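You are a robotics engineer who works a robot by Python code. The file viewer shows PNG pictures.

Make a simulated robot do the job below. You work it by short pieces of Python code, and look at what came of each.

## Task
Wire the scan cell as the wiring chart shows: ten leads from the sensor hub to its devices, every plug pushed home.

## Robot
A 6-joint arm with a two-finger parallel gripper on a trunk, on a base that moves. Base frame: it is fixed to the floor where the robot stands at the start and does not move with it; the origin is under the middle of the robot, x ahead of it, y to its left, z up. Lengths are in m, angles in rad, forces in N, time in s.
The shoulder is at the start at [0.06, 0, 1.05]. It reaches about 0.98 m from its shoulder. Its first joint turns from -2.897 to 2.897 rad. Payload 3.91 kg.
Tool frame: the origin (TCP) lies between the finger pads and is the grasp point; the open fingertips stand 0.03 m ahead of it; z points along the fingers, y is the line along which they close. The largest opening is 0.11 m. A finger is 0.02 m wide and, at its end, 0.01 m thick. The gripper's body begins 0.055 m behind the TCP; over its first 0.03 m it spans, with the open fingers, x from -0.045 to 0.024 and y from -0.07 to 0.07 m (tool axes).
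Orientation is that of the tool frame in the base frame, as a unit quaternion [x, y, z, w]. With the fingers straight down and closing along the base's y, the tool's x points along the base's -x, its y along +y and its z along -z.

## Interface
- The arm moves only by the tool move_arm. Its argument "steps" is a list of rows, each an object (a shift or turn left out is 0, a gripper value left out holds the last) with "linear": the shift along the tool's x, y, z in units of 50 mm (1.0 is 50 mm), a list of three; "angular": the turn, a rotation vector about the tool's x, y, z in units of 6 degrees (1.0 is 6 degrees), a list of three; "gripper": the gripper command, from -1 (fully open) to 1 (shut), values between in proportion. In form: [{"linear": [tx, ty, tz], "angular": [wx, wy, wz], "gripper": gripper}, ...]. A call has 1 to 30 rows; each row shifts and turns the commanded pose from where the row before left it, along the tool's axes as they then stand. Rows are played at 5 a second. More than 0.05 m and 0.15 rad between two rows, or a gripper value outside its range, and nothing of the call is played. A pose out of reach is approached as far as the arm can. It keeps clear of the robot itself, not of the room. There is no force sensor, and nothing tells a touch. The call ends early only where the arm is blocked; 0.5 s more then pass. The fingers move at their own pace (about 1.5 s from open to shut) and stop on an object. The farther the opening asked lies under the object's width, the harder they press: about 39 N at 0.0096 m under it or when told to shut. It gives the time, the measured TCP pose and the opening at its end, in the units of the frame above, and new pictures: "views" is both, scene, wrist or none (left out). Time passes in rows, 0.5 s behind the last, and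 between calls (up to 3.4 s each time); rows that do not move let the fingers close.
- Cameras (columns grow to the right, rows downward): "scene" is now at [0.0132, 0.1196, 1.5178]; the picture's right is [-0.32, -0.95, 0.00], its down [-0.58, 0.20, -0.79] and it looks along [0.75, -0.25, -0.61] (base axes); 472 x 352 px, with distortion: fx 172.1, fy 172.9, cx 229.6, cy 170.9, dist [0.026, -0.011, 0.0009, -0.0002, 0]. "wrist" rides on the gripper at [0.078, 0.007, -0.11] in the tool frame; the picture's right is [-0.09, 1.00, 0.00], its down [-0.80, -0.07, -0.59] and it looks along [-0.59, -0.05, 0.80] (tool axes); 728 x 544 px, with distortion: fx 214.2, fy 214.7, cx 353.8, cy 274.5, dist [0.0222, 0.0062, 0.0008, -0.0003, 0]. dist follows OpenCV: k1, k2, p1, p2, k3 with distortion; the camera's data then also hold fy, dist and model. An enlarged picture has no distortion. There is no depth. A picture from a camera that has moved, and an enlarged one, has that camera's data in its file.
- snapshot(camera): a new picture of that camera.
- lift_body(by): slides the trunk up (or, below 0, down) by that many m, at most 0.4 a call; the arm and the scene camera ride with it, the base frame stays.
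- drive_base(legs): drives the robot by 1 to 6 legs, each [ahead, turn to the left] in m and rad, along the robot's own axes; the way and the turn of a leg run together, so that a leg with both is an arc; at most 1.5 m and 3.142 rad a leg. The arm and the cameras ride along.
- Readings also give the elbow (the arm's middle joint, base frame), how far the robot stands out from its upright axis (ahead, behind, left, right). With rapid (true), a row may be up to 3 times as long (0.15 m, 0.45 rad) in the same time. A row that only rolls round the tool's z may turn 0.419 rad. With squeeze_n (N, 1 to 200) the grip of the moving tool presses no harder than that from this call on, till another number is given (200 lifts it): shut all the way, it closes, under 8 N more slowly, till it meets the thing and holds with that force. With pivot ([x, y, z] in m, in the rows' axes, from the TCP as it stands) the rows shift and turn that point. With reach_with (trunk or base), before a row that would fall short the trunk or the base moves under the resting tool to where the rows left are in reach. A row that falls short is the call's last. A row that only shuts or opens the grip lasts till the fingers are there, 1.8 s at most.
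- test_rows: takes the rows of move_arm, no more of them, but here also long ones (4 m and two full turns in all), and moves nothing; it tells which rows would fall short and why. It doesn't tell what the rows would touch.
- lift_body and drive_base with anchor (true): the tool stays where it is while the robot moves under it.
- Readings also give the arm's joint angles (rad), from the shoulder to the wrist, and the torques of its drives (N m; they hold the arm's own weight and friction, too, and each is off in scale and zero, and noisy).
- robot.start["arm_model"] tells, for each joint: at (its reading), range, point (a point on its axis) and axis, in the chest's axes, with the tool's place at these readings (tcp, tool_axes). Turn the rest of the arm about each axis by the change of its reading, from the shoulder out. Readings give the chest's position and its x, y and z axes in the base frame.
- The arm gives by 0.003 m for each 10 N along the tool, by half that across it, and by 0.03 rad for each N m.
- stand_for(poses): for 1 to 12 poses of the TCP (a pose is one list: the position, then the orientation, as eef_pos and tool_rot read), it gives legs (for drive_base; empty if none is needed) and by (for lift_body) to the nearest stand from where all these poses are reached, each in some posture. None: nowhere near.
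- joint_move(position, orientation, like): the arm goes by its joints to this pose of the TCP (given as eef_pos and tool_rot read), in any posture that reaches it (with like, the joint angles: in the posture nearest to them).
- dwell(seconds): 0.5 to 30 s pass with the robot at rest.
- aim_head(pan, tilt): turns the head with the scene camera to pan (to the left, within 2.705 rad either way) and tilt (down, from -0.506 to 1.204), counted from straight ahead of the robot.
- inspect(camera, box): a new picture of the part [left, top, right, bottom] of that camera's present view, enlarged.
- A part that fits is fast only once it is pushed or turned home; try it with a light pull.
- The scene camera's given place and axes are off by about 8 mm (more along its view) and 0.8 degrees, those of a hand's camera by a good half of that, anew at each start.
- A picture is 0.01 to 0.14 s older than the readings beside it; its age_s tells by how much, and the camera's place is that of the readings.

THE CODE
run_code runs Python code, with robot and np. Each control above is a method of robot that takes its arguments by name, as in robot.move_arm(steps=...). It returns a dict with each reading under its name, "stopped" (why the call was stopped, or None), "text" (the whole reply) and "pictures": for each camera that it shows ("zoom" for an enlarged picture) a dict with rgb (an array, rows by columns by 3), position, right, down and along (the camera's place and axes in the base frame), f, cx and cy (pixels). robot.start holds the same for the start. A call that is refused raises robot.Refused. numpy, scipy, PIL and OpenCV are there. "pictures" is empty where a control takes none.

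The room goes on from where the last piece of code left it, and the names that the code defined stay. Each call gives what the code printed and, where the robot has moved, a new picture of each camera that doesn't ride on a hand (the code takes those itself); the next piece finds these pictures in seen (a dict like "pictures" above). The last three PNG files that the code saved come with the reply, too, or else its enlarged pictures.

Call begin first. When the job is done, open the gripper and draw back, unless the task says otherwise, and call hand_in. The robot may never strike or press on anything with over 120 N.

Request:
begin()

```text
The code runs in /workdir/runs/start0.
time: 0.0
eef_pos: [0.4203, -0.0897, 1.2227]
tool_rot: [0.0, 1.0, 0.0, 0.0]
finger_gap: 0.1101
joint angles: [0.241, -0.094, 0.0, 1.831, 0.0, 1.405, -0.241]
joint torques: [0.07, -8.28, -0.59, -9.7, 0.05, 0.1, -0.08]
elbow: [0.0631, 0.0015, 1.4537]
trunk travel left (down, up): [-0.475, 0.135]
robot x, y, heading: [-0.0004, -0.0016, 0.006]
stands out: [0.467, 0.26, 0.263, 0.263]
chest position: [0.0002, 0.0018, 1.05]
chest axes: [[1.0, 0.0, 0.0], [0.0, 1.0, 0.0], [0.0, 0.0, 1.0]]
head pan, tilt: [-0.328, 0.661]
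at 0 s; pictures: scene
```

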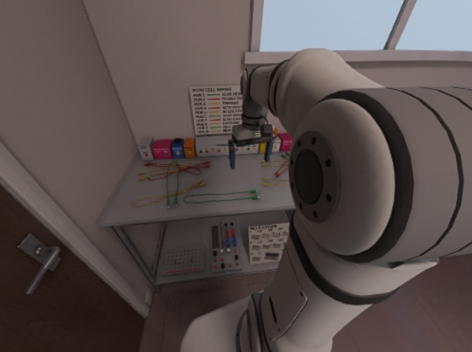

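```python
import numpy as np, cv2, json
from PIL import Image
s=robot.start
for k,v in s.items():
    if k!='pictures': print(k, v)
print({k:{a:b for a,b in p.items() if a!='rgb'} for k,p in s['pictures'].items()})
r=robot.snapshot(camera='wrist')
p=r['pictures']['wrist']
print({a:b for a,b in p.items() if a!='rgb'})
Image.fromarray(p['rgb']).save('w.png')
r=robot.inspect(camera='scene',box=[120,70,320,220])
Image.fromarray(r['pictures']['zoom']['rgb']).save('z.png')
print({a:b for a,b in r['pictures']['zoom'].items() if a!='rgb'}, r['pictures']['zoom']['rgb'].shape)
```

```text
stopped None
text time: 0.0
eef_pos: [0.4203, -0.0897, 1.2227]
tool_rot: [0.0, 1.0, 0.0, 0.0]
finger_gap: 0.1101
joint angles: [0.241, -0.094, 0.0, 1.831, 0.0, 1.405, -0.241]
joint torques: [0.07, -8.28, -0.59, -9.7, 0.05, 0.1, -0.08]
elbow: [0.0631, 0.0015, 1.4537]
trunk travel left (down, up): [-0.475, 0.135]
robot x, y, heading: [-0.0004, -0.0016, 0.006]
stands out: [0.467, 0.26, 0.263, 0.263]
chest position: [0.0002, 0.0018, 1.05]
chest axes: [[1.0, 0.0, 0.0], [0.0, 1.0, 0.0], [0.0, 0.0, 1.0]]
head pan, tilt: [-0.328, 0.661]
time 0.0
eef_pos [0.4203, -0.0897, 1.2227]
tool_rot [0.0, 1.0, 0.0, 0.0]
finger_gap 0.1101
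joint angles [0.241, -0.094, 0.0, 1.831, 0.0, 1.405, -0.241]
joint torques [0.07, -8.28, -0.59, -9.7, 0.05, 0.1, -0.08]
elbow [0.0631, 0.0015, 1.4537]
trunk travel left (down, up) [-0.475, 0.135]
robot x, y, heading [-0.0004, -0.0016, 0.006]
stands out [0.467, 0.26, 0.263, 0.263]
chest position [0.0002, 0.0018, 1.05]
chest axes [[1.0, 0.0, 0.0], [0.0, 1.0, 0.0], [0.0, 0.0, 1.0]]
head pan, tilt [-0.328, 0.661]
arm_model {'at': [0.24068, -0.09495, 0.0, 1.83172, -0.00035, 1.40464, -0.23998], 'range': [[-2.86234, 2.86234], [-1.46608, 2.05949], [0.0, 0.0], [0.03491, 2.56563], [-2.86234, 2.86234], [-2.00713, 2.00713], [-3.00197, 3.00197]], 'point': [[0.06, 0.0, -0.1598], [0.06, 0.0, 0.0002], [0.0489, 0.0027, 0.1196], [0.0596, 0.0001, 0.4019], [0.1791, -0.0293, 0.4197], [0.4201, -0.0884, 0.3782], [0.4201, -0.0884, 0.3082]], 'axis': [[0.0, 0.0, -1.0], [0.2383, 0.9712, 0.0], [0.0, 0.0, 0.0], [0.2383, 0.9712, 0.0], [0.9579, -0.2351, -0.165], [0.2383, 0.9712, -0.0003], [0.0003, -0.0004, -1.0]], 'slides': [False, False, False, False, False, False, False], 'tcp': [0.4202, -0.0885, 0.1732], 'tool_axes': [[-1.0, 0.0006, -0.0003], [0.0006, 1.0, -0.0004], [0.0003, -0.0004, -1.0]]}
{'scene': {'position': array([0.0132, 0.1196, 1.5178]), 'right': array([-0.322 , -0.9467,  0.    ]), 'down': array([-0.5817,  0.1978, -0.789 ]), 'along': array([ 0.747 , -0.2541, -0.6144]), 'f': 172.1, 'cx': 229.6, 'cy': 170.9, 'fy': 172.9, 'dist': array([ 0.026 , -0.011 ,  0.0009, -0.0002,  0.    ]), 'model': 'radial', 'age_s': 0.045}, 'wrist': {'position': array([ 0.3419, -0.0811,  1.3316]), 'right': array([0.0876, 0.9962, 0.    ]), 'down': array([ 0.8006, -0.0704,  0.5951]), 'along': array([ 0.5928, -0.0521, -0.8036]), 'f': 214.2, 'cx': 353.8, 'cy': 274.5, 'fy': 214.7, 'dist': array([ 0.0222,  0.0062,  0.0008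, -0.0003,  0.    ]), 'model': 'radial', 'age_s': 0.03}}
{'position': array([ 0.3419, -0.0811,  1.3316]), 'right': array([0.0876, 0.9962, 0.    ]), 'down': array([ 0.8006, -0.0704,  0.5951]), 'along': array([ 0.5928, -0.0521, -0.8036]), 'f': 214.2, 'cx': 353.8, 'cy': 274.5, 'fy': 214.7, 'dist': array([ 0.0222,  0.0062,  0.0008, -0.0003,  0.    ]), 'model': 'radial', 'age_s': 0.03}
{'position': array([0.0132, 0.1196, 1.5178]), 'right': array([-0.322 , -0.9467,  0.    ]), 'down': array([-0.5817,  0.1978, -0.789 ]), 'along': array([ 0.747 , -0.2541, -0.6144]), 'f': 406.3, 'cx': 258.0, 'cy': 235.7, 'age_s': 0.045} (351, 472, 3)
at 0 s; pictures: w.png, z.png
```

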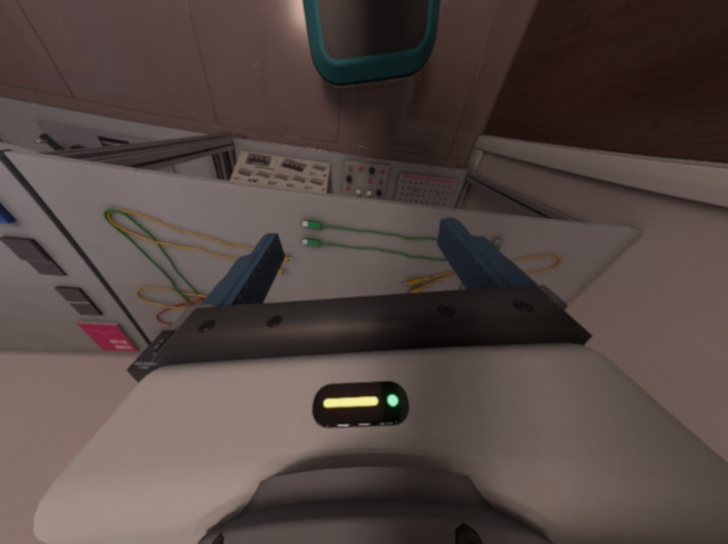

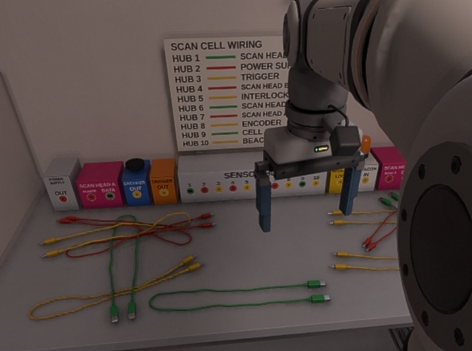

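```python
from scipy.spatial.transform import Rotation as Rot
import time
np.set_printoptions(precision=4,suppress=True,linewidth=160)
def save(img,name,scale=1,rot=False):
    if isinstance(img,dict): img=img['rgb']
    im=Image.fromarray(np.ascontiguousarray(img))
    if rot: im=im.rotate(180)
    if scale!=1: im=im.resize((int(im.width*scale),int(im.height*scale)),Image.LANCZOS)
    im.save(name)
ims=[]
for pan,tilt in [(1.2,0.6),(-1.3,0.6),(0.0,1.1),(0,0.6)]:
    r=robot.aim_head(pan=pan,tilt=tilt)
    ims.append(r['pictures']['scene']['rgb'])
save(np.vstack([np.hstack(ims[:2]),np.hstack(ims[2:])]),'a.png',1.4)
print(r['text'])
```

```text
time: 7.9
eef_pos: [0.4203, -0.0897, 1.2227]
tool_rot: [0.0, 1.0, 0.0, 0.0]
finger_gap: 0.1101
joint angles: [0.241, -0.094, 0.0, 1.831, 0.0, 1.405, -0.241]
joint torques: [0.31, -8.47, -0.22, -10.27, 0.03, 0.05, -0.02]
elbow: [0.0631, 0.0015, 1.4537]
trunk travel left (down, up): [-0.475, 0.135]
robot x, y, heading: [-0.0004, -0.0016, 0.006]
stands out: [0.467, 0.26, 0.263, 0.263]
chest position: [0.0002, 0.0018, 1.05]
chest axes: [[1.0, 0.0, 0.0], [0.0, 1.0, 0.0], [0.0, 0.0, 1.0]]
head pan, tilt: [-0.002, 0.6]
at 8 s; pictures: scene, a.png
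```

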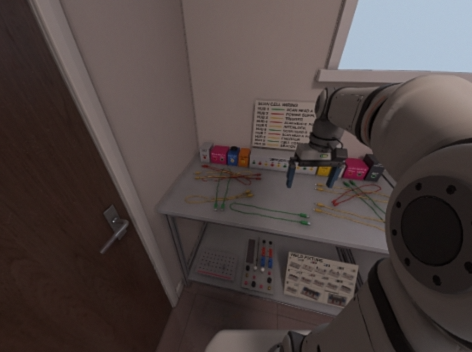

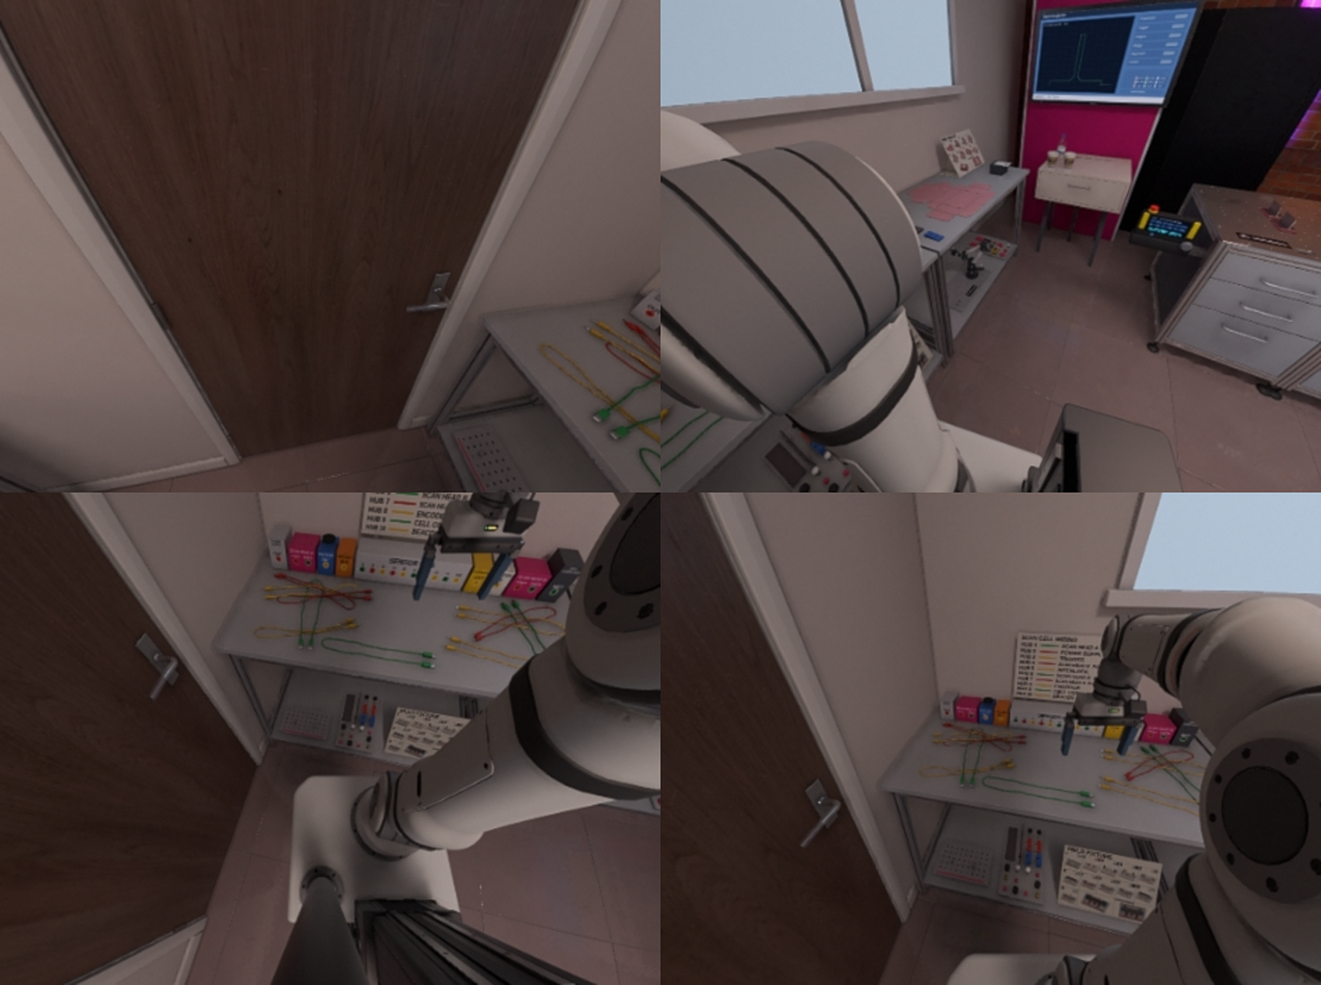

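```python
S={'last':r}
def upd(r):
    S['last']=r
    return r
def pose():
    r=S['last']; return np.array(r['eef_pos'],float), Rot.from_quat(r['tool_rot']).as_matrix()
def rows_to(p0,R0,p1,R1,vmax=0.045,wmax=0.14,n=None):
    rv=Rot.from_matrix(R0.T@R1).as_rotvec()
    if n is None: n=max(1,int(np.ceil(max(np.linalg.norm(p1-p0)/vmax,np.linalg.norm(rv)/wmax))))
    rows=[];R=R0.copy();d=(p1-p0)/n;dR=Rot.from_rotvec(rv/n).as_matrix()
    for i in range(n):
        rows.append({'linear':(R.T@d/0.05).tolist(),'angular':(rv/n/np.radians(6)).tolist()})
        R=R@dR
    return rows
def play(rows,views='none',**kw):
    for i in range(0,len(rows),30):
        lastc=i+30>=len(rows)
        r=upd(robot.move_arm(steps=rows[i:i+30],views=views if lastc else 'none',**kw))
        if r['stopped']:
            print('STOPPED',r['stopped']);break
    return r
def go(p,R=None,vmax=0.045,wmax=0.14,views='none',**kw):
    p0,R0=pose()
    if R is None:R=R0
    return play(rows_to(p0,R0,np.array(p,float),R,vmax,wmax),views,**kw)
def Rz(a): return Rot.from_euler('z',a).as_matrix()
Rdown=np.array([[-1,0,0],[0,1,0],[0,0,-1.]])
r=go([0.2,-0.42,1.2],Rz(-0.9)@Rdown)
print(r['text'])
r=upd(robot.aim_head(pan=-0.15,tilt=0.62))
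```

```text
time: 10.1
eef_pos: [0.1972, -0.416, 1.2027]
tool_rot: [0.436, 0.9, 0.001, 0.0]
finger_gap: 0.1101
joint angles: [1.253, 0.077, 0.0, 1.698, 0.002, 1.368, -0.353]
joint torques: [0.03, -12.33, -0.68, -10.1, -0.04, -0.01, -0.01]
elbow: [0.0798, -0.0642, 1.4466]
joints allow a turn about the tool's z of: [3.316, -2.618]
trunk travel left (down, up): [-0.475, 0.135]
robot x, y, heading: [-0.0004, -0.0016, 0.006]
stands out: [0.26, 0.26, 0.263, 0.47]
chest position: [0.0002, 0.0019, 1.05]
chest axes: [[1.0, 0.0, 0.0001], [0.0, 1.0, -0.0001], [-0.0001, 0.0001, 1.0]]
head pan, tilt: [-0.002, 0.6]
at 11 s; pictures: scene
```

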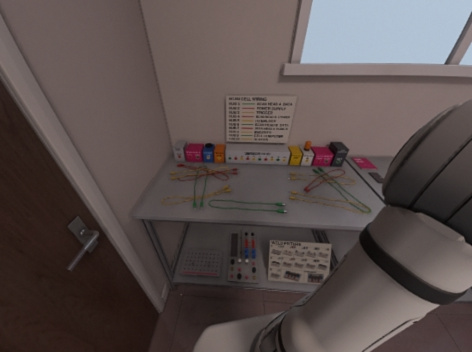

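```python
def zoom(cam,box):
    r=robot.inspect(camera=cam,box=[float(b) for b in box]); return r['pictures']['zoom']
Z0={}
Z0['chart']=zoom('scene',[218,88,303,150])
Z0['l']=zoom('scene',[165,130,245,190])
Z0['m']=zoom('scene',[220,130,300,190])
Z0['r']=zoom('scene',[280,130,360,190])
Z0['L']=zoom('scene',[150,140,260,222])
Z0['R']=zoom('scene',[268,140,378,222])
save(Z0['chart'],'a.png',2)
save(np.hstack([Z0[k]['rgb'] for k in 'lmr']),'b.png',1.3)
save(np.hstack([Z0[k]['rgb'] for k in 'LR']),'c.png',2)
```

```text
at 11 s; pictures: a.png, b.png, c.png
```

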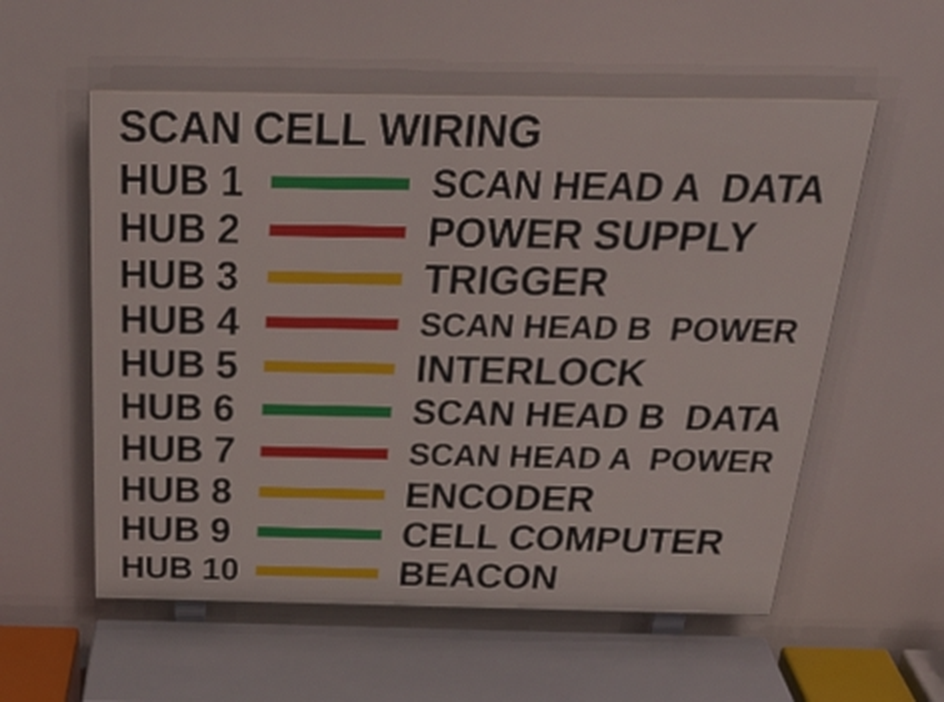

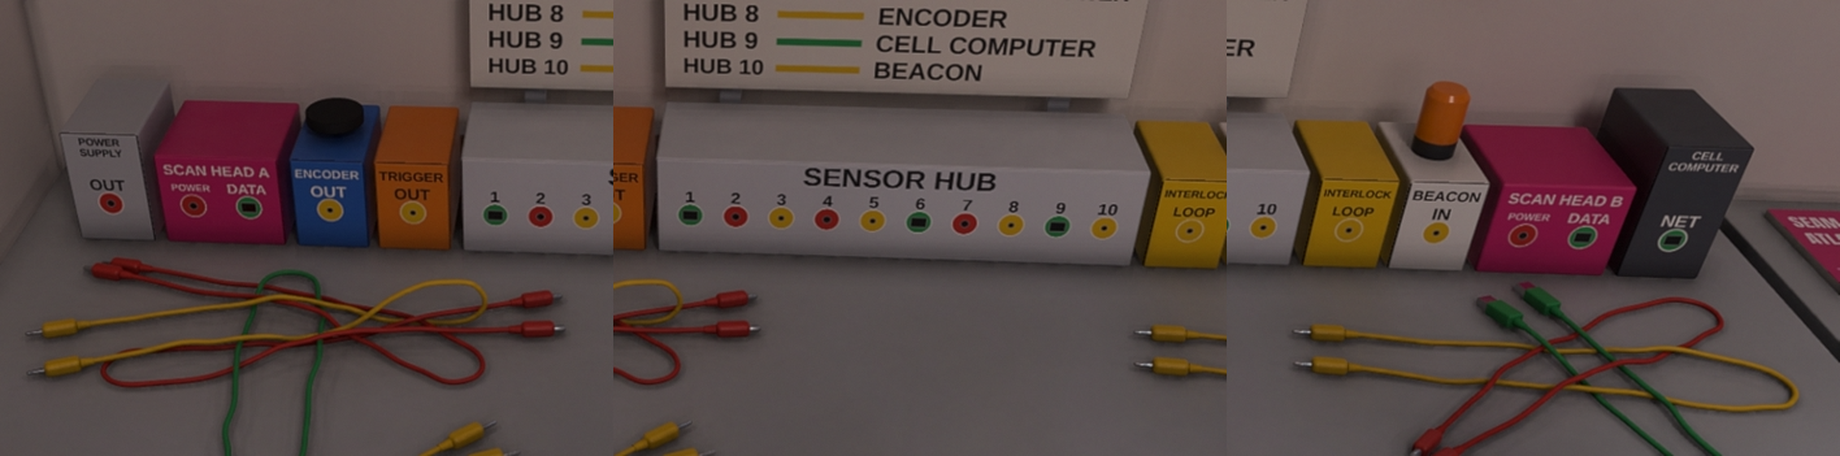

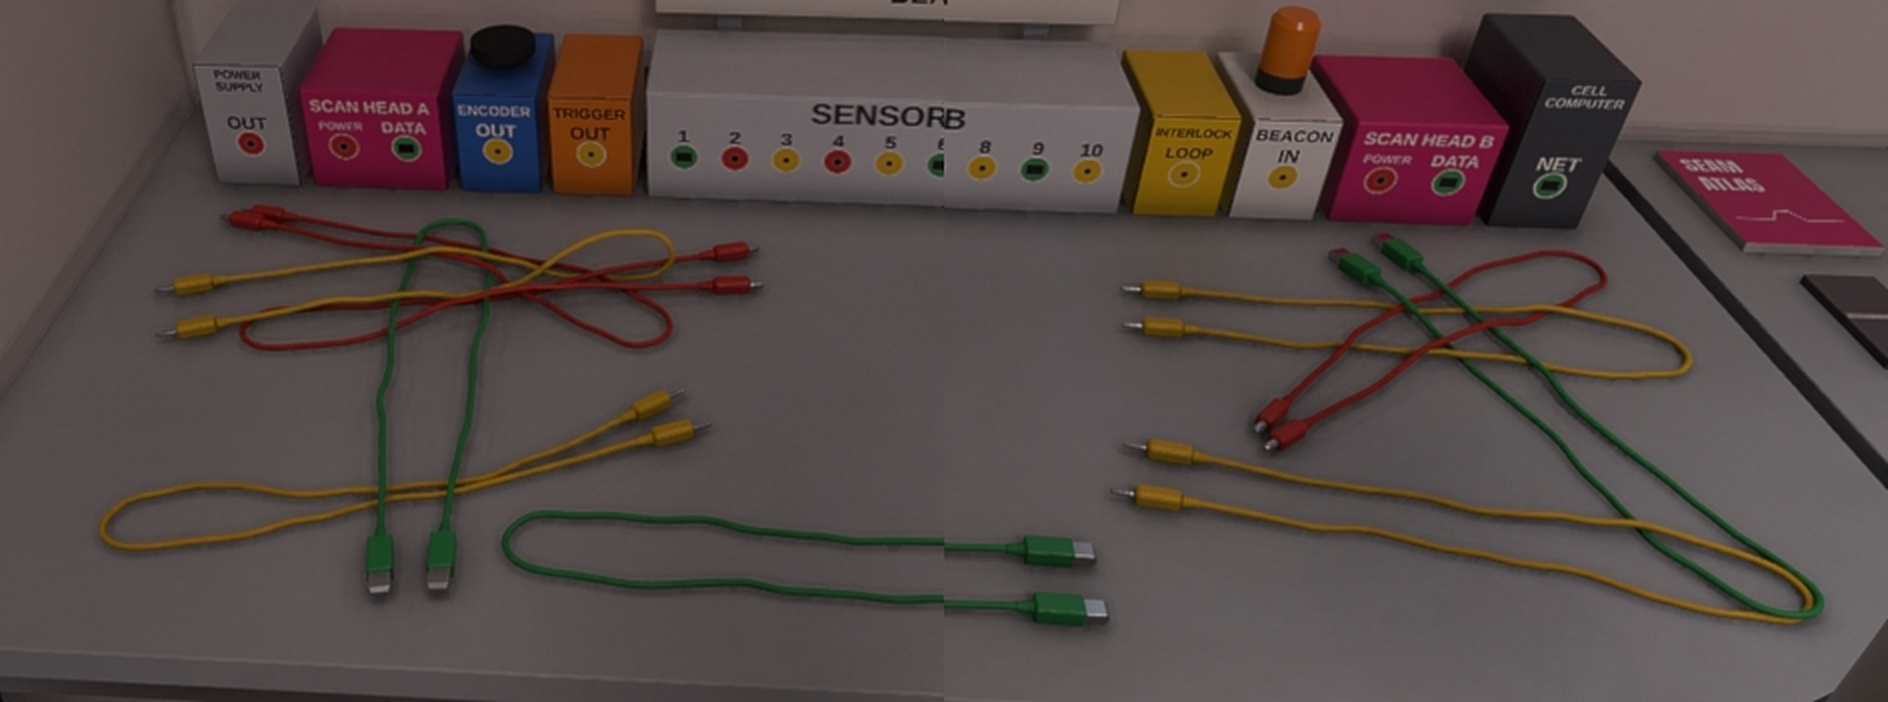

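```python
def ray(p,u,v):
    f=p['f'];fy=p.get('fy',f)
    if 'dist' in p:
        K=np.array([[f,0,p['cx']],[0,fy,p['cy']],[0,0,1]])
        x,y=cv2.undistortPoints(np.array([[[u,v]]],float),K,np.array(p['dist'],float))[0,0]
    else: x,y=(u-p['cx'])/f,(v-p['cy'])/fy
    d=np.array(p['right'])*x+np.array(p['down'])*y+np.array(p['along'])
    return np.array(p['position'],float),d/np.linalg.norm(d)
def proj(p,X):
    X=np.atleast_2d(X)-p['position']
    c=np.stack([X@p['right'],X@p['down'],X@p['along']],1)
    x=c[:,0]/c[:,2];y=c[:,1]/c[:,2]
    if 'dist' in p:
        k1,k2,p1,p2,k3=p['dist'];r2=x*x+y*y;g=1+k1*r2+k2*r2**2+k3*r2**3
        x,y=x*g+2*p1*x*y+p2*(r2+2*x*x),y*g+p1*(r2+2*y*y)+2*p2*x*y
    return np.stack([x*p['f']+p['cx'],y*p.get('fy',p['f'])+p['cy']],1).squeeze()
def tri(rays):
    A=np.zeros((3,3));b=np.zeros(3)
    for o,d in rays:
        M=np.eye(3)-np.outer(d,d);A+=M;b+=M@o
    X=np.linalg.solve(A,b)
    return X,[np.linalg.norm(np.cross(X-o,d)) for o,d in rays]
def onz(p,u,v,z):
    o,d=ray(p,u,v);return o+d*(z-o[2])/d[2]
w0=robot.start['pictures']['wrist']
print(tri([ray(w0,305,224),ray(Z0['R'],(1100-944)/2,612/2)]))
print(tri([ray(w0,305,242),ray(Z0['R'],(1088-944)/2,553/2)]))
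print(tri([ray(w0,291,259),ray(Z0['R'],(1120-944)/2,493/2)]))
X,_=tri([ray(w0,305,224),ray(Z0['R'],(1100-944)/2,612/2)]); zt=X[2]-0.005
sc=seen['scene']
for n,uv in dict(fl=(131,215),fr=(330,225),bl=(170,160)).items(): print(n,onz(sc,*uv,zt))
for n,(k,u,v) in dict(psl=('L',222,183),hubl=('L',652,196),hubr=('R',1117-944,211),ccr=('R',1578-944,226)).items(): print(n,onz(Z0[k],u/2,v/2,zt))
```

```text
(array([ 0.5144, -0.1996,  0.9077]), [np.float64(0.0009246108870615044), np.float64(0.0009246108870617125)])
(array([ 0.5539, -0.2086,  0.9105]), [np.float64(0.0014599467528756006), np.float64(0.0014599467528755448)])
(array([ 0.5977, -0.25  ,  0.9073]), [np.float64(0.000877851016576035), np.float64(0.000877851016576124)])
fl [0.6049 0.499  0.9027]
fr [ 0.4205 -0.3597  0.9027]
bl [1.0618 0.3859 0.9027]
psl [1.0384 0.3441 0.9027]
hubl [0.9698 0.0153 0.9027]
hubr [ 0.8889 -0.3771  0.9027]
ccr [ 0.8184 -0.708   0.9027]
at 11 s; pictures: none, as the robot has not moved
```

```python
r=upd(robot.drive_base(legs=[[0,-0.208],[0.13,0]]))
print(r['text'])
r=upd(robot.aim_head(pan=-0.05,tilt=0.8))
print({a:b for a,b in r['pictures']['scene'].items() if a!='rgb'})
```

```text
time: 13.4
eef_pos: [0.2371, -0.4729, 1.2017]
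tool_rot: [0.521, 0.854, 0.001, -0.002]
finger_gap: 0.1101
joint angles: [1.251, 0.077, 0.0, 1.7, -0.002, 1.365, -0.349]
joint torques: [0.38, -12.24, -0.53, -9.65, 0.16, 0.04, -0.04]
elbow: [0.192, -0.1053, 1.4476]
trunk travel left (down, up): [-0.475, 0.135]
robot x, y, heading: [0.1261, -0.0246, -0.193]
stands out: [0.26, 0.26, 0.263, 0.47]
chest position: [0.1233, -0.0267, 1.0505]
chest axes: [[0.981, -0.1938, 0.001], [0.1938, 0.981, 0.0], [-0.001, 0.0002, 1.0]]
head pan, tilt: [-0.15, 0.62]
{'position': array([0.1644, 0.1149, 1.5051]), 'right': array([-0.2429, -0.97  ,  0.    ]), 'down': array([-0.6965,  0.1744, -0.696 ]), 'along': array([ 0.6752, -0.1691, -0.718 ]), 'f': 172.1, 'cx': 229.6, 'cy': 170.9, 'fy': 172.9, 'dist': array([ 0.026 , -0.011 ,  0.0009, -0.0002,  0.    ]), 'model': 'radial', 'age_s': 0.028}
at 15 s; pictures: scene
```

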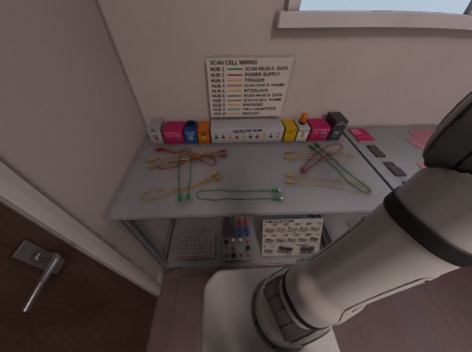

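```python
ANG=-0.205
RB=Rz(ANG)   # bench->world
def W(b): return np.asarray(b,float)@RB.T
def B(w): return np.asarray(w,float)@RB
ZT=0.903
def bright(img,g=1.7):
    return np.clip(img.astype(float)*g,0,255).astype(np.uint8)
def ortho(pics,u0,u1,v0,v1,res=0.001,z=None,grid=0.05,g=1.8):
    z=ZT+0.003 if z is None else z
    us=np.arange(u1,u0,-res);vs=np.arange(v1,v0,-res)
    U,V=np.meshgrid(us,vs,indexing='ij')
    P=W(np.stack([U,V,np.full_like(U,z)],-1).reshape(-1,3))
    out=np.zeros(U.shape+(3,),np.uint8);best=np.full(U.shape,-1.)
    for p in pics:
        q=proj(p,P).reshape(U.shape+(2,)).astype(np.float32)
        h,w=p['rgb'].shape[:2]
        sc=np.minimum(np.minimum(q[...,0],w-1-q[...,0]),np.minimum(q[...,1],h-1-q[...,1]))
        sc[(((P-p['position'])@p['along'])<=0).reshape(U.shape)]=-1
        im=cv2.remap(p['rgb'],q[...,0],q[...,1],cv2.INTER_CUBIC)
        m=(sc>best)&(sc>0);out[m]=im[m];best[m]=sc[m]
    out=bright(out,g)
    if grid:
        for u in np.arange(np.ceil(u0/grid)*grid,u1,grid):
            y=int(round((u1-u)/res));cv2.line(out,(0,y),(12,y),(0,0,255),1);cv2.putText(out,'%.2f'%u,(14,y+4),0,0.4,(0,0,255),1)
            for v in np.arange(np.ceil(v0/grid)*grid,v1,grid):
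                x=int(round((v1-v)/res));cv2.circle(out,(x,y),1,(0,0,255),-1)
        for v in np.arange(np.ceil(v0/grid)*grid,v1,grid):
            x=int(round((v1-v)/res));cv2.line(out,(x,out.shape[0]),(x,out.shape[0]-10),(0,0,255),1);cv2.putText(out,'%.2f'%v,(x-16,out.shape[0]-13),0,0.38,(0,0,255),1)
    return out
def zoom_at(cam,ref,X,wpx):
    c=proj(ref,X);h,w=ref['rgb'].shape[:2];hp=wpx*h/w
    l=np.clip(c[0]-wpx/2,0,w-wpx);t=np.clip(c[1]-hp/2,0,h-hp)
    return zoom(cam,[l,t,l+wpx,t+hp])
def survey(us=(0.57,0.8),vs=(0.48,0.25,0.02,-0.21,-0.44),wpx=90):
    ref=robot.snapshot(camera='scene')['pictures']['scene']
    return [zoom_at('scene',ref,W([u,v,ZT]),wpx) for u in us for v in vs]
t=time.time();pics=survey();print(time.time()-t)
save(ortho(pics,0.44,1.0,-0.62,0.66,0.0007),'a.png')
```

```text
9.575870275497437
at 15 s; pictures: a.png
```

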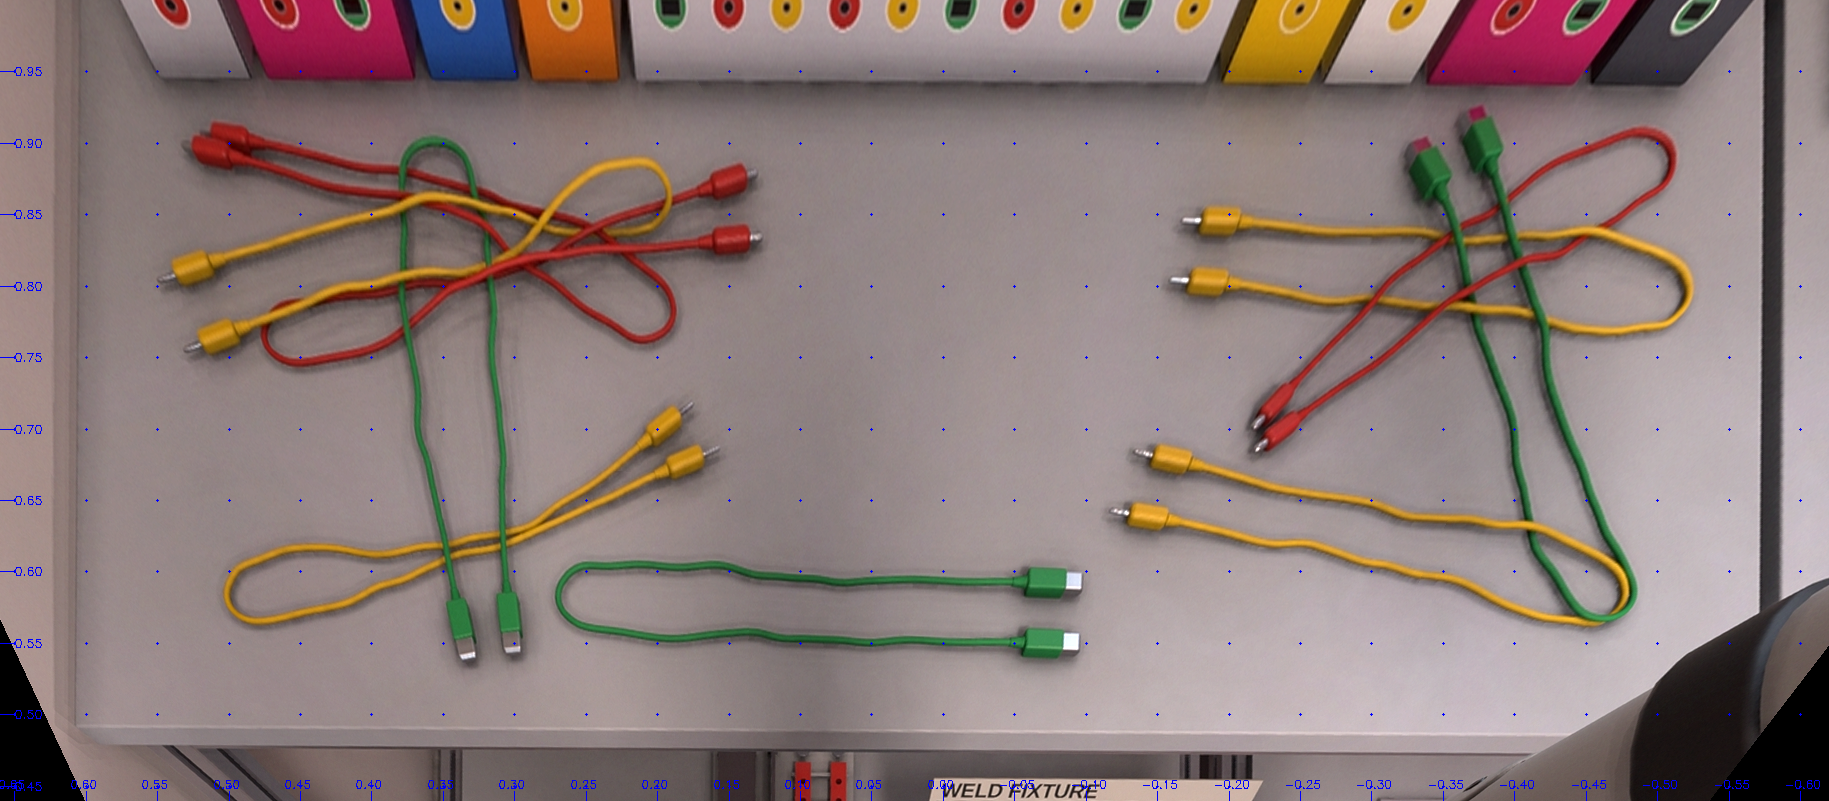

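```python
AM=robot.start['arm_model']
AT=np.array(AM['at']);PT=np.array(AM['point']);AX=np.array(AM['axis']);RNG=np.array(AM['range'])
JI=[0,1,3,4,5,6]
for i in JI: AX[i]/=np.linalg.norm(AX[i])
T0p=np.array(AM['tcp']);T0R=np.array(AM['tool_axes']).T
def rod(a,t):
    K=np.array([[0,-a[2],a[1]],[a[2],0,-a[0]],[-a[1],a[0],0]]);return np.eye(3)+np.sin(t)*K+(1-np.cos(t))*K@K
def fk(q,full=False):
    R=np.eye(3);t=np.zeros(3);pts=[];axs=[]
    for i in JI:
        pts.append(R@PT[i]+t);axs.append(R@AX[i])
        Ri=rod(AX[i],q[i]-AT[i]);ti=PT[i]-Ri@PT[i]
        t=R@ti+t;R=R@Ri
    if full: return R@T0p+t,R@T0R,np.array(pts),np.array(axs)
    return R@T0p+t,R@T0R
def chest(r=None):
    r=r or S['last'];return np.array(r['chest position']),np.array(r['chest axes']).T
def ik(p,R,q0,ch=None,it=60):
    cp,cR=ch or chest()
    p=cR.T@(np.array(p)-cp);R=cR.T@R;q=np.array(q0,float)
    for k in range(it):
        pp,RR,pts,axs=fk(q,True)
        e=np.r_[p-pp,Rot.from_matrix(R@RR.T).as_rotvec()*0.3]
        if np.linalg.norm(e)<1e-4: return q,True
        J=np.vstack([np.cross(axs,pp-pts).T,axs.T*0.3])
        dq=J.T@np.linalg.solve(J@J.T+1e-4*np.eye(6),e)
        dq*=min(1,0.4/np.abs(dq).max())
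        q[JI]+=dq;q=np.clip(q,RNG[:,0],RNG[:,1])
    return q,False
r=S['last'];q=np.array(r['joint angles']);cp,cR=chest();pp,RR=fk(q)
print(cR@pp+cp,r['eef_pos'],Rot.from_matrix(cR@RR).as_quat(),r['tool_rot'])
def Rtool(yaw,tilt):
    # bench frame yaw of the plug direction (0 = toward devices, + = left); tilt from vertical
    c,s=np.cos(tilt),np.sin(tilt)
    M=np.array([[-c,0,-s],[0,1,0],[s,0,-c]]).T
    return RB@Rz(yaw)@M
d2r=np.pi/180
print(B(cp))
q0=AT.copy()
for name,b,yaw in [('hub',[0.9,0,0.97],0),('ps',[0.9,0.52,0.97],0),('cc',[0.9,-0.49,0.97],0),('Gc',[0.55,-0.08,0.93],-90),('Gl',[0.56,0.33,0.93],-170),('Yl',[0.81,0.52,0.93],105),('Rl',[0.9,0.51,0.93],70),('Yr',[0.84,-0.19,0.93],90),('Rr',[0.7,-0.23,0.93],140)]:
  for tilt in (30,):
   for du,dz in [(0,0),(0.06,0),(0.06,0.1),(0.06,-0.1)]:
    qq=AT.copy();qq[6]=-yaw*d2r
    q,ok=ik(W(b),Rtool(yaw*d2r,tilt*d2r),qq,(cp+W([du,0,dz]),cR))
    print(name,tilt,du,dz,ok,q.round(2))
```

```text
[ 0.2382 -0.4721  1.2028] [0.238, -0.4722, 1.2016] [ 0.5213  0.8534 -0.0005 -0.0008] [0.521, 0.854, 0.001, -0.002]
[0.1279 0.0005 1.0504]
hub 30 0 0 True [ 0.01  0.7   0.    1.49  0.    0.43 -0.  ]
hub 30 0.06 0 True [ 0.01  0.57  0.    1.73  0.    0.32 -0.  ]
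hub 30 0.06 0.1 True [ 0.01  0.74  0.    1.76  0.01  0.12 -0.01]
hub 30 0.06 -0.1 True [ 0.01  0.45  0.    1.63  0.    0.54 -0.  ]
ps 30 0 0 False [-0.69  1.19  0.    0.53 -0.36  1.01  0.82]
ps 30 0.06 0 True [-0.75  1.18  0.    0.54 -0.41  1.06  0.89]
ps 30 0.06 0.1 True [-0.75  1.27  0.    0.63 -0.45  0.9   0.98]
ps 30 0.06 -0.1 False [-0.75  1.17  0.    0.3  -0.36  1.29  0.79]
cc 30 0 0 False [ 0.69  1.43  0.    0.03  0.33  1.27 -0.71]
cc 30 0.06 0 True [ 0.74  1.08  0.    0.76  0.42  0.95 -0.92]
cc 30 0.06 0.1 True [ 0.74  1.18  0.    0.81  0.48  0.8  -1.01]
cc 30 0.06 -0.1 True [ 0.74  1.05  0.    0.53  0.37  1.17 -0.81]
Gc 30 0 0 True [-0.05  0.32  0.    2.35 -0.87  0.71  2.37]
Gc 30 0.06 0 True [-0.06  0.22  0.    2.52 -0.93  0.67  2.46]
Gc 30 0.06 0.1 True [-0.06  0.54  0.    2.53 -1.38  0.53  3.  ]
Gc 30 0.06 -0.1 True [-0.06 -0.04  0.    2.43 -0.68  0.92  2.11]
Gl 30 0 0 False [-0.62  0.71  0.    1.61  0.23  1.31  3.  ]
Gl 30 0.06 0 False [-0.69  0.62  0.    1.79  0.27  1.22  3.  ]
Gl 30 0.06 0.1 False [-0.69  0.8   0.    1.79  0.3   1.04  3.  ]
Gl 30 0.06 -0.1 False [-0.69  0.47  0.    1.71  0.26  1.42  3.  ]
Yl 30 0 0 False [-0.56  1.4   0.    0.2   0.5   1.39 -1.31]
Yl 30 0.06 0 True [-0.61  1.06  0.    0.91  0.57  1.05 -1.47]
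Yl 30 0.06 0.1 True [-0.61  1.19  0.    0.92  0.62  0.94 -1.56]
Yl 30 0.06 -0.1 True [-0.61  0.98  0.    0.79  0.52  1.22 -1.36]
Rl 30 0 0 False [-0.54  1.44  0.    0.12  0.33  1.17 -0.73]
Rl 30 0.06 0 True [-0.58  1.14  0.    0.75  0.4   0.86 -0.83]
Rl 30 0.06 0.1 True [-0.58  1.27  0.    0.76  0.46  0.74 -0.91]
Rl 30 0.06 -0.1 True [-0.58  1.08  0.    0.59  0.35  1.06 -0.74]
Yr 30 0 0 True [ 0.43  1.03  0.    0.96  0.48  1.4  -2.14]
Yr 30 0.06 0 True [ 0.47  0.87  0.    1.28  0.49  1.28 -2.24]
Yr 30 0.06 0.1 True [ 0.47  1.02  0.    1.28  0.51  1.14 -2.32]
Yr 30 0.06 -0.1 True [ 0.47  0.77  0.    1.2   0.47  1.45 -2.15]
Rr 30 0 0 True [ 0.48  0.87  0.    1.28  0.12  1.5  -2.95]
Rr 30 0.06 0 True [ 0.52  0.75  0.    1.52  0.1   1.39 -3.  ]
Rr 30 0.06 0.1 False [ 0.52  0.91  0.    1.52  0.1   1.22 -3.  ]
Rr 30 0.06 -0.1 True [ 0.52  0.63  0.    1.44  0.09  1.59 -2.98]
at 15 s; pictures: none, as the robot has not moved
```

```python
r=upd(robot.drive_base(legs=[[0.05,-0.014]]))
print(B(r['chest position']),r['robot x, y, heading'],r['stopped'])
r=go(W([0.66,-0.15,1.15]),Rtool(0,10*d2r))
r=upd(robot.lift_body(by=-0.06))
r=go(W([0.78,0.0,1.02]),Rtool(0,30*d2r),views='wrist')
print(r['text'])
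save(bright(r['pictures']['wrist']['rgb'],1.4),'w.png',1.5,rot=True)
```

```text
[0.1777 0.0019 1.0495] [0.1776, -0.0345, -0.207] None
time: 20.8
eef_pos: [0.7655, -0.1573, 1.0207]
tool_rot: [0.099, 0.96, -0.028, 0.259]
finger_gap: 0.1101
joint angles: [-0.002, 0.194, 0.0, 1.981, -0.009, 0.44, 0.012]
joint torques: [0.73, -14.1, -0.36, -9.39, 0.05, -0.48, -0.04]
elbow: [0.3471, -0.0715, 1.3747]
joints allow a turn about the tool's z of: [2.967, -2.967]
trunk travel left (down, up): [-0.415, 0.195]
robot x, y, heading: [0.1776, -0.0345, -0.207]
stands out: [0.627, 0.26, 0.263, 0.263]
chest position: [0.1743, -0.035, 0.9914]
chest axes: [[0.9798, -0.2001, 0.0002], [0.2001, 0.9798, 0.0002], [-0.0002, -0.0001, 1.0]]
head pan, tilt: [-0.051, 0.801]
at 21 s; pictures: scene, w.png
```

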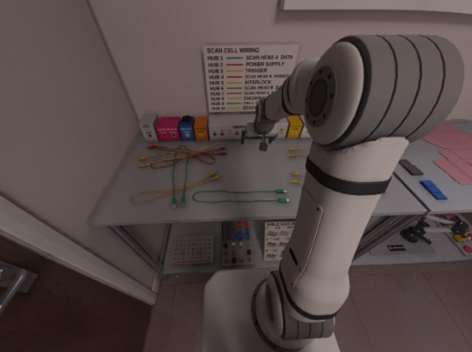

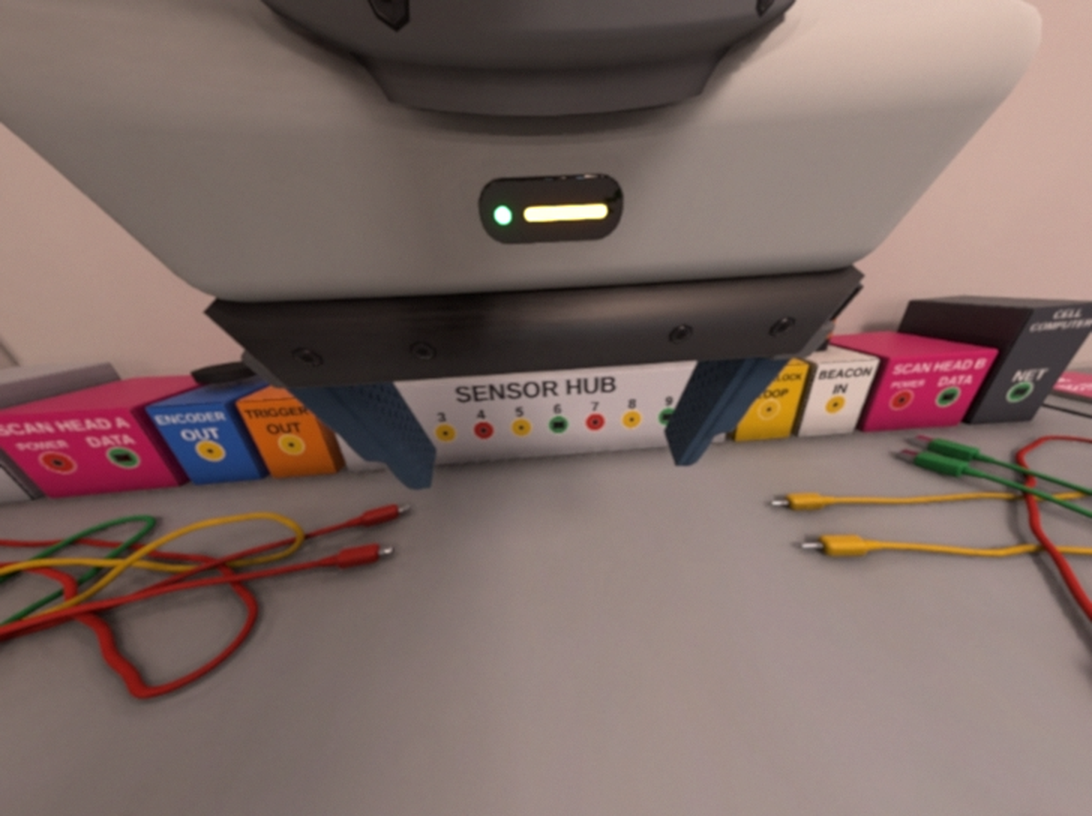

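```python
def wz(X,wpx=121,ref=None):
    ref=ref or robot.snapshot(camera='wrist')['pictures']['wrist']
    return zoom_at('wrist',ref,X,wpx)
r=go(W([0.86,0.0,0.98]),Rtool(0,30*d2r),views='both')
ref=r['pictures']['wrist']
z1=wz(W([0.943,0.0,0.945]),200,ref)
z2=wz(W([0.845,-0.19,0.91]),121,ref)
z3=wz(W([0.835,0.15,0.91]),121,ref)
z4=zoom_at('scene',r['pictures']['scene'],np.array(r['eef_pos']),79)
save(bright(np.hstack([z1['rgb'][::-1,::-1],z2['rgb'][::-1,::-1]]),1.4),'a.png',1.2)
save(bright(z4['rgb'],1.6),'b.png',2)
save(bright(ref['rgb'],1.4),'w.png',1.5,rot=True)
print(z1['rgb'].shape,z1['f'],z2['f'],B(r['eef_pos']))
```

```text
(543, 728, 3) 782.5 1319.2 [0.8567 0.0018 0.9796]
at 22 s; pictures: scene, a.png, b.png, w.png
```

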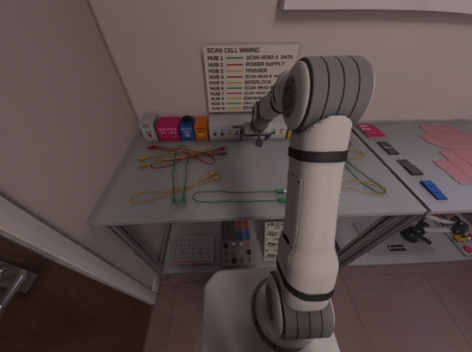

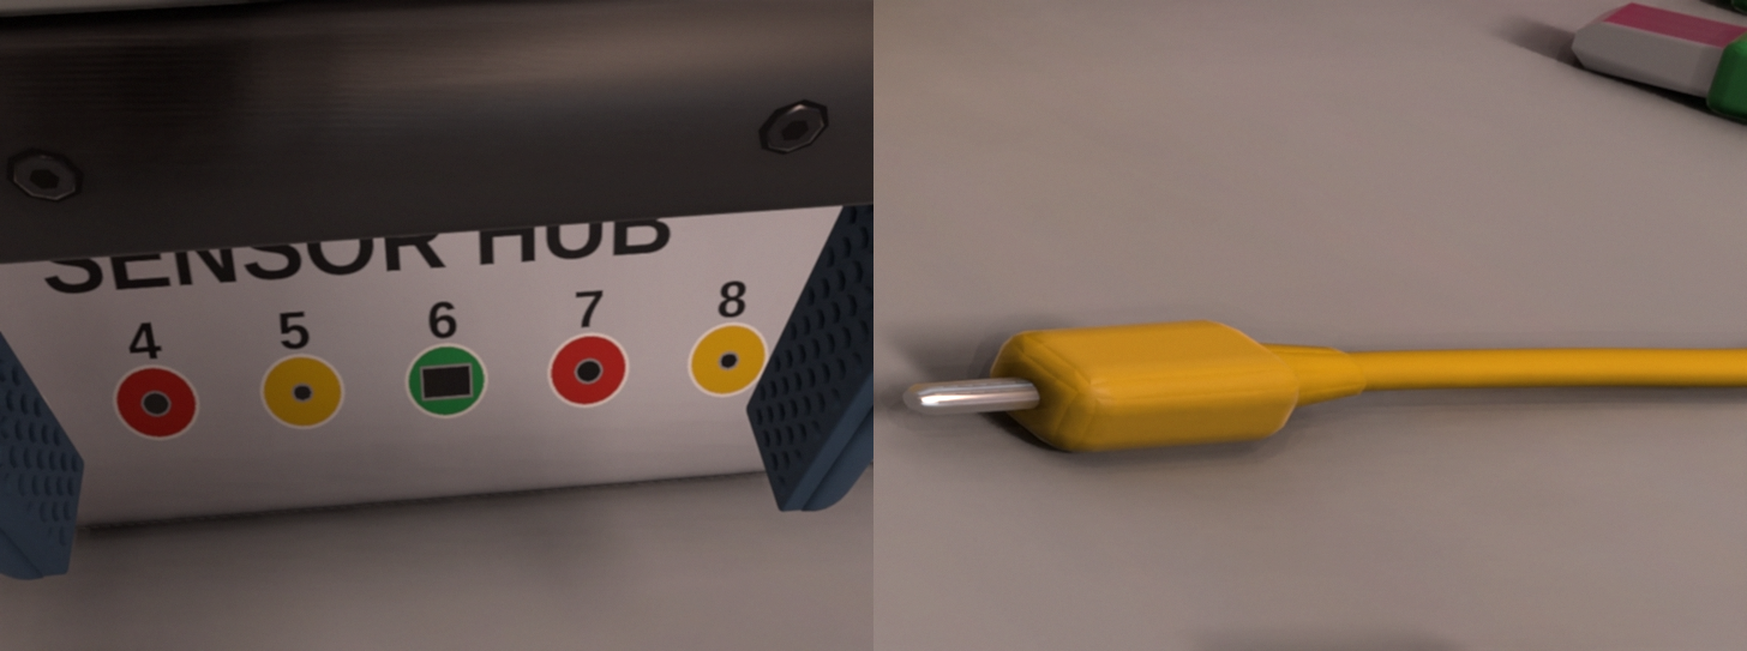

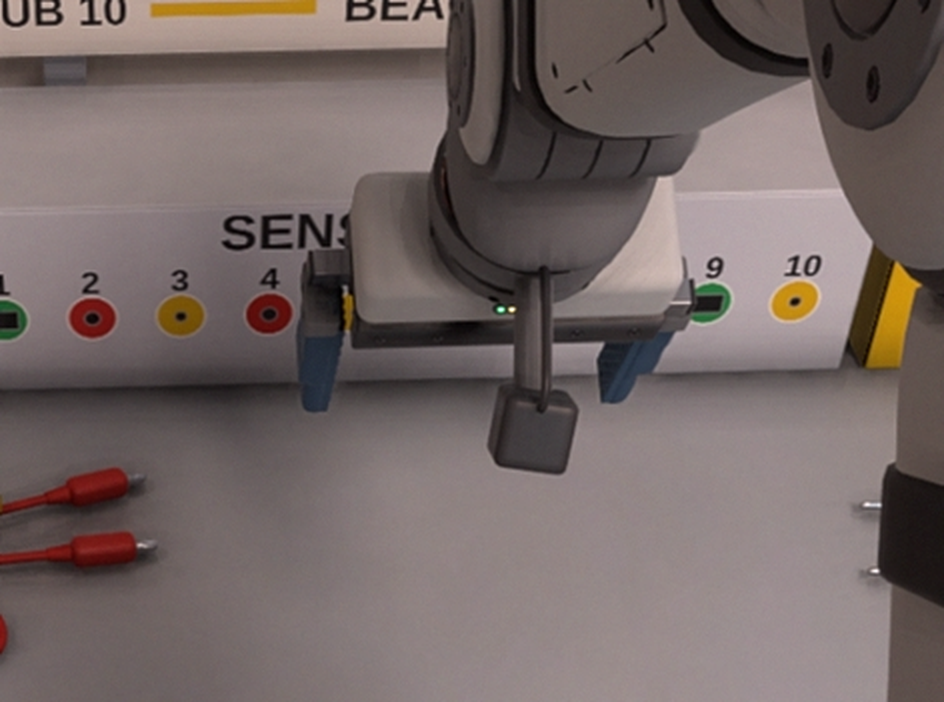

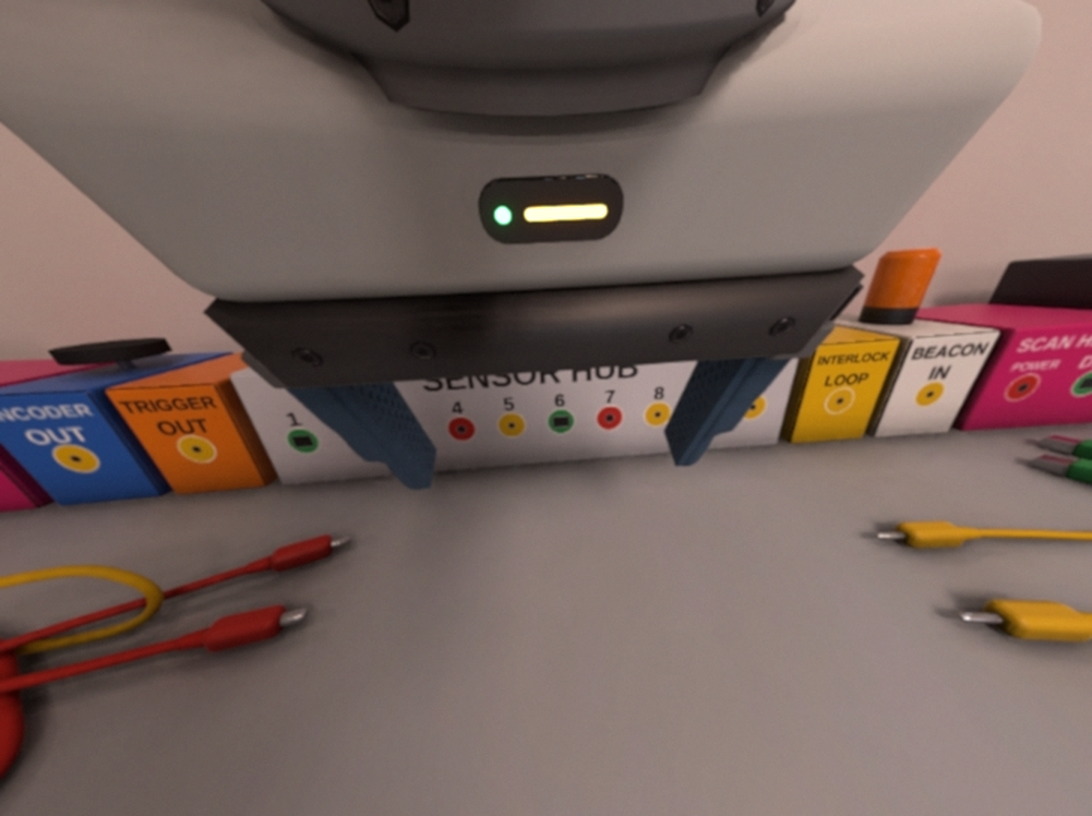

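```python
def onu(p,x,y,u):
    o,d=ray(p,x,y);o=B(o);d=B(d);return o+d*(u-o[0])/d[0]
pix=dict(PS=('L',252,143),AP=('L',343,147),AD=('L',406,148),EN=('L',497,151),TR=('L',591,154),H1=('L',684,157),H2=('L',735,158),H3=('L',786,160),H4=('L',837,161),H5=('L',889,163),
 H8=('R',982,168),H9=('R',1034,169),H10=('R',1087,171),IL=('R',1184,174),BE=('R',1282,177),BP=('R',1380,180),BD=('R',1447,182),CC=('R',1550,186))
SK={}
for k,(s_,x,y) in pix.items():
    SK[k]=onu(Z0[s_],(x-(944 if s_=='R' else 0))/2,y/2,0.948)
SK['H6']=(2*SK['H5']+SK['H8'])/3;SK['H7']=(SK['H5']+2*SK['H8'])/3
for k in SK: print(k,SK[k])
def face_patch(p,c,half=0.02,res=0.0001):
    n=int(half/res);a=np.arange(-n,n+1)*res
    V,Zz=np.meshgrid(c[1]-a,c[2]-a)
    P=W(np.stack([np.full_like(V,c[0]),V,Zz],-1).reshape(-1,3))
    q=proj(p,P).reshape(V.shape+(2,)).astype(np.float32)
    return cv2.remap(p['rgb'],q[...,0],q[...,1],cv2.INTER_LINEAR)
save(bright(np.hstack([face_patch(z1,SK[k]) for k in ['H4','H5','H6','H7']]),1.4),'a.png')
```

```text
PS [0.948  0.5187 0.939 ]
AP [0.948  0.4485 0.9377]
AD [0.948  0.3998 0.9385]
EN [0.948  0.3301 0.9381]
TR [0.948  0.2584 0.9378]
H1 [0.948  0.1878 0.9376]
H2 [0.948  0.1493 0.938 ]
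H3 [0.948  0.1109 0.9375]
H4 [0.948  0.0726 0.9379]
H5 [0.948  0.0337 0.9375]
H8 [ 0.948  -0.0825  0.9367]
H9 [ 0.948  -0.1208  0.9371]
H10 [ 0.948  -0.1599  0.9367]
IL [ 0.948  -0.231   0.9365]
BE [ 0.948  -0.3024  0.9363]
BP [ 0.948  -0.3734  0.9362]
BD [ 0.948  -0.4217  0.9361]
CC [ 0.948  -0.4959  0.9352]
H6 [ 0.948  -0.005   0.9372]
H7 [ 0.948  -0.0438  0.9369]
at 22 s; pictures: a.png
```

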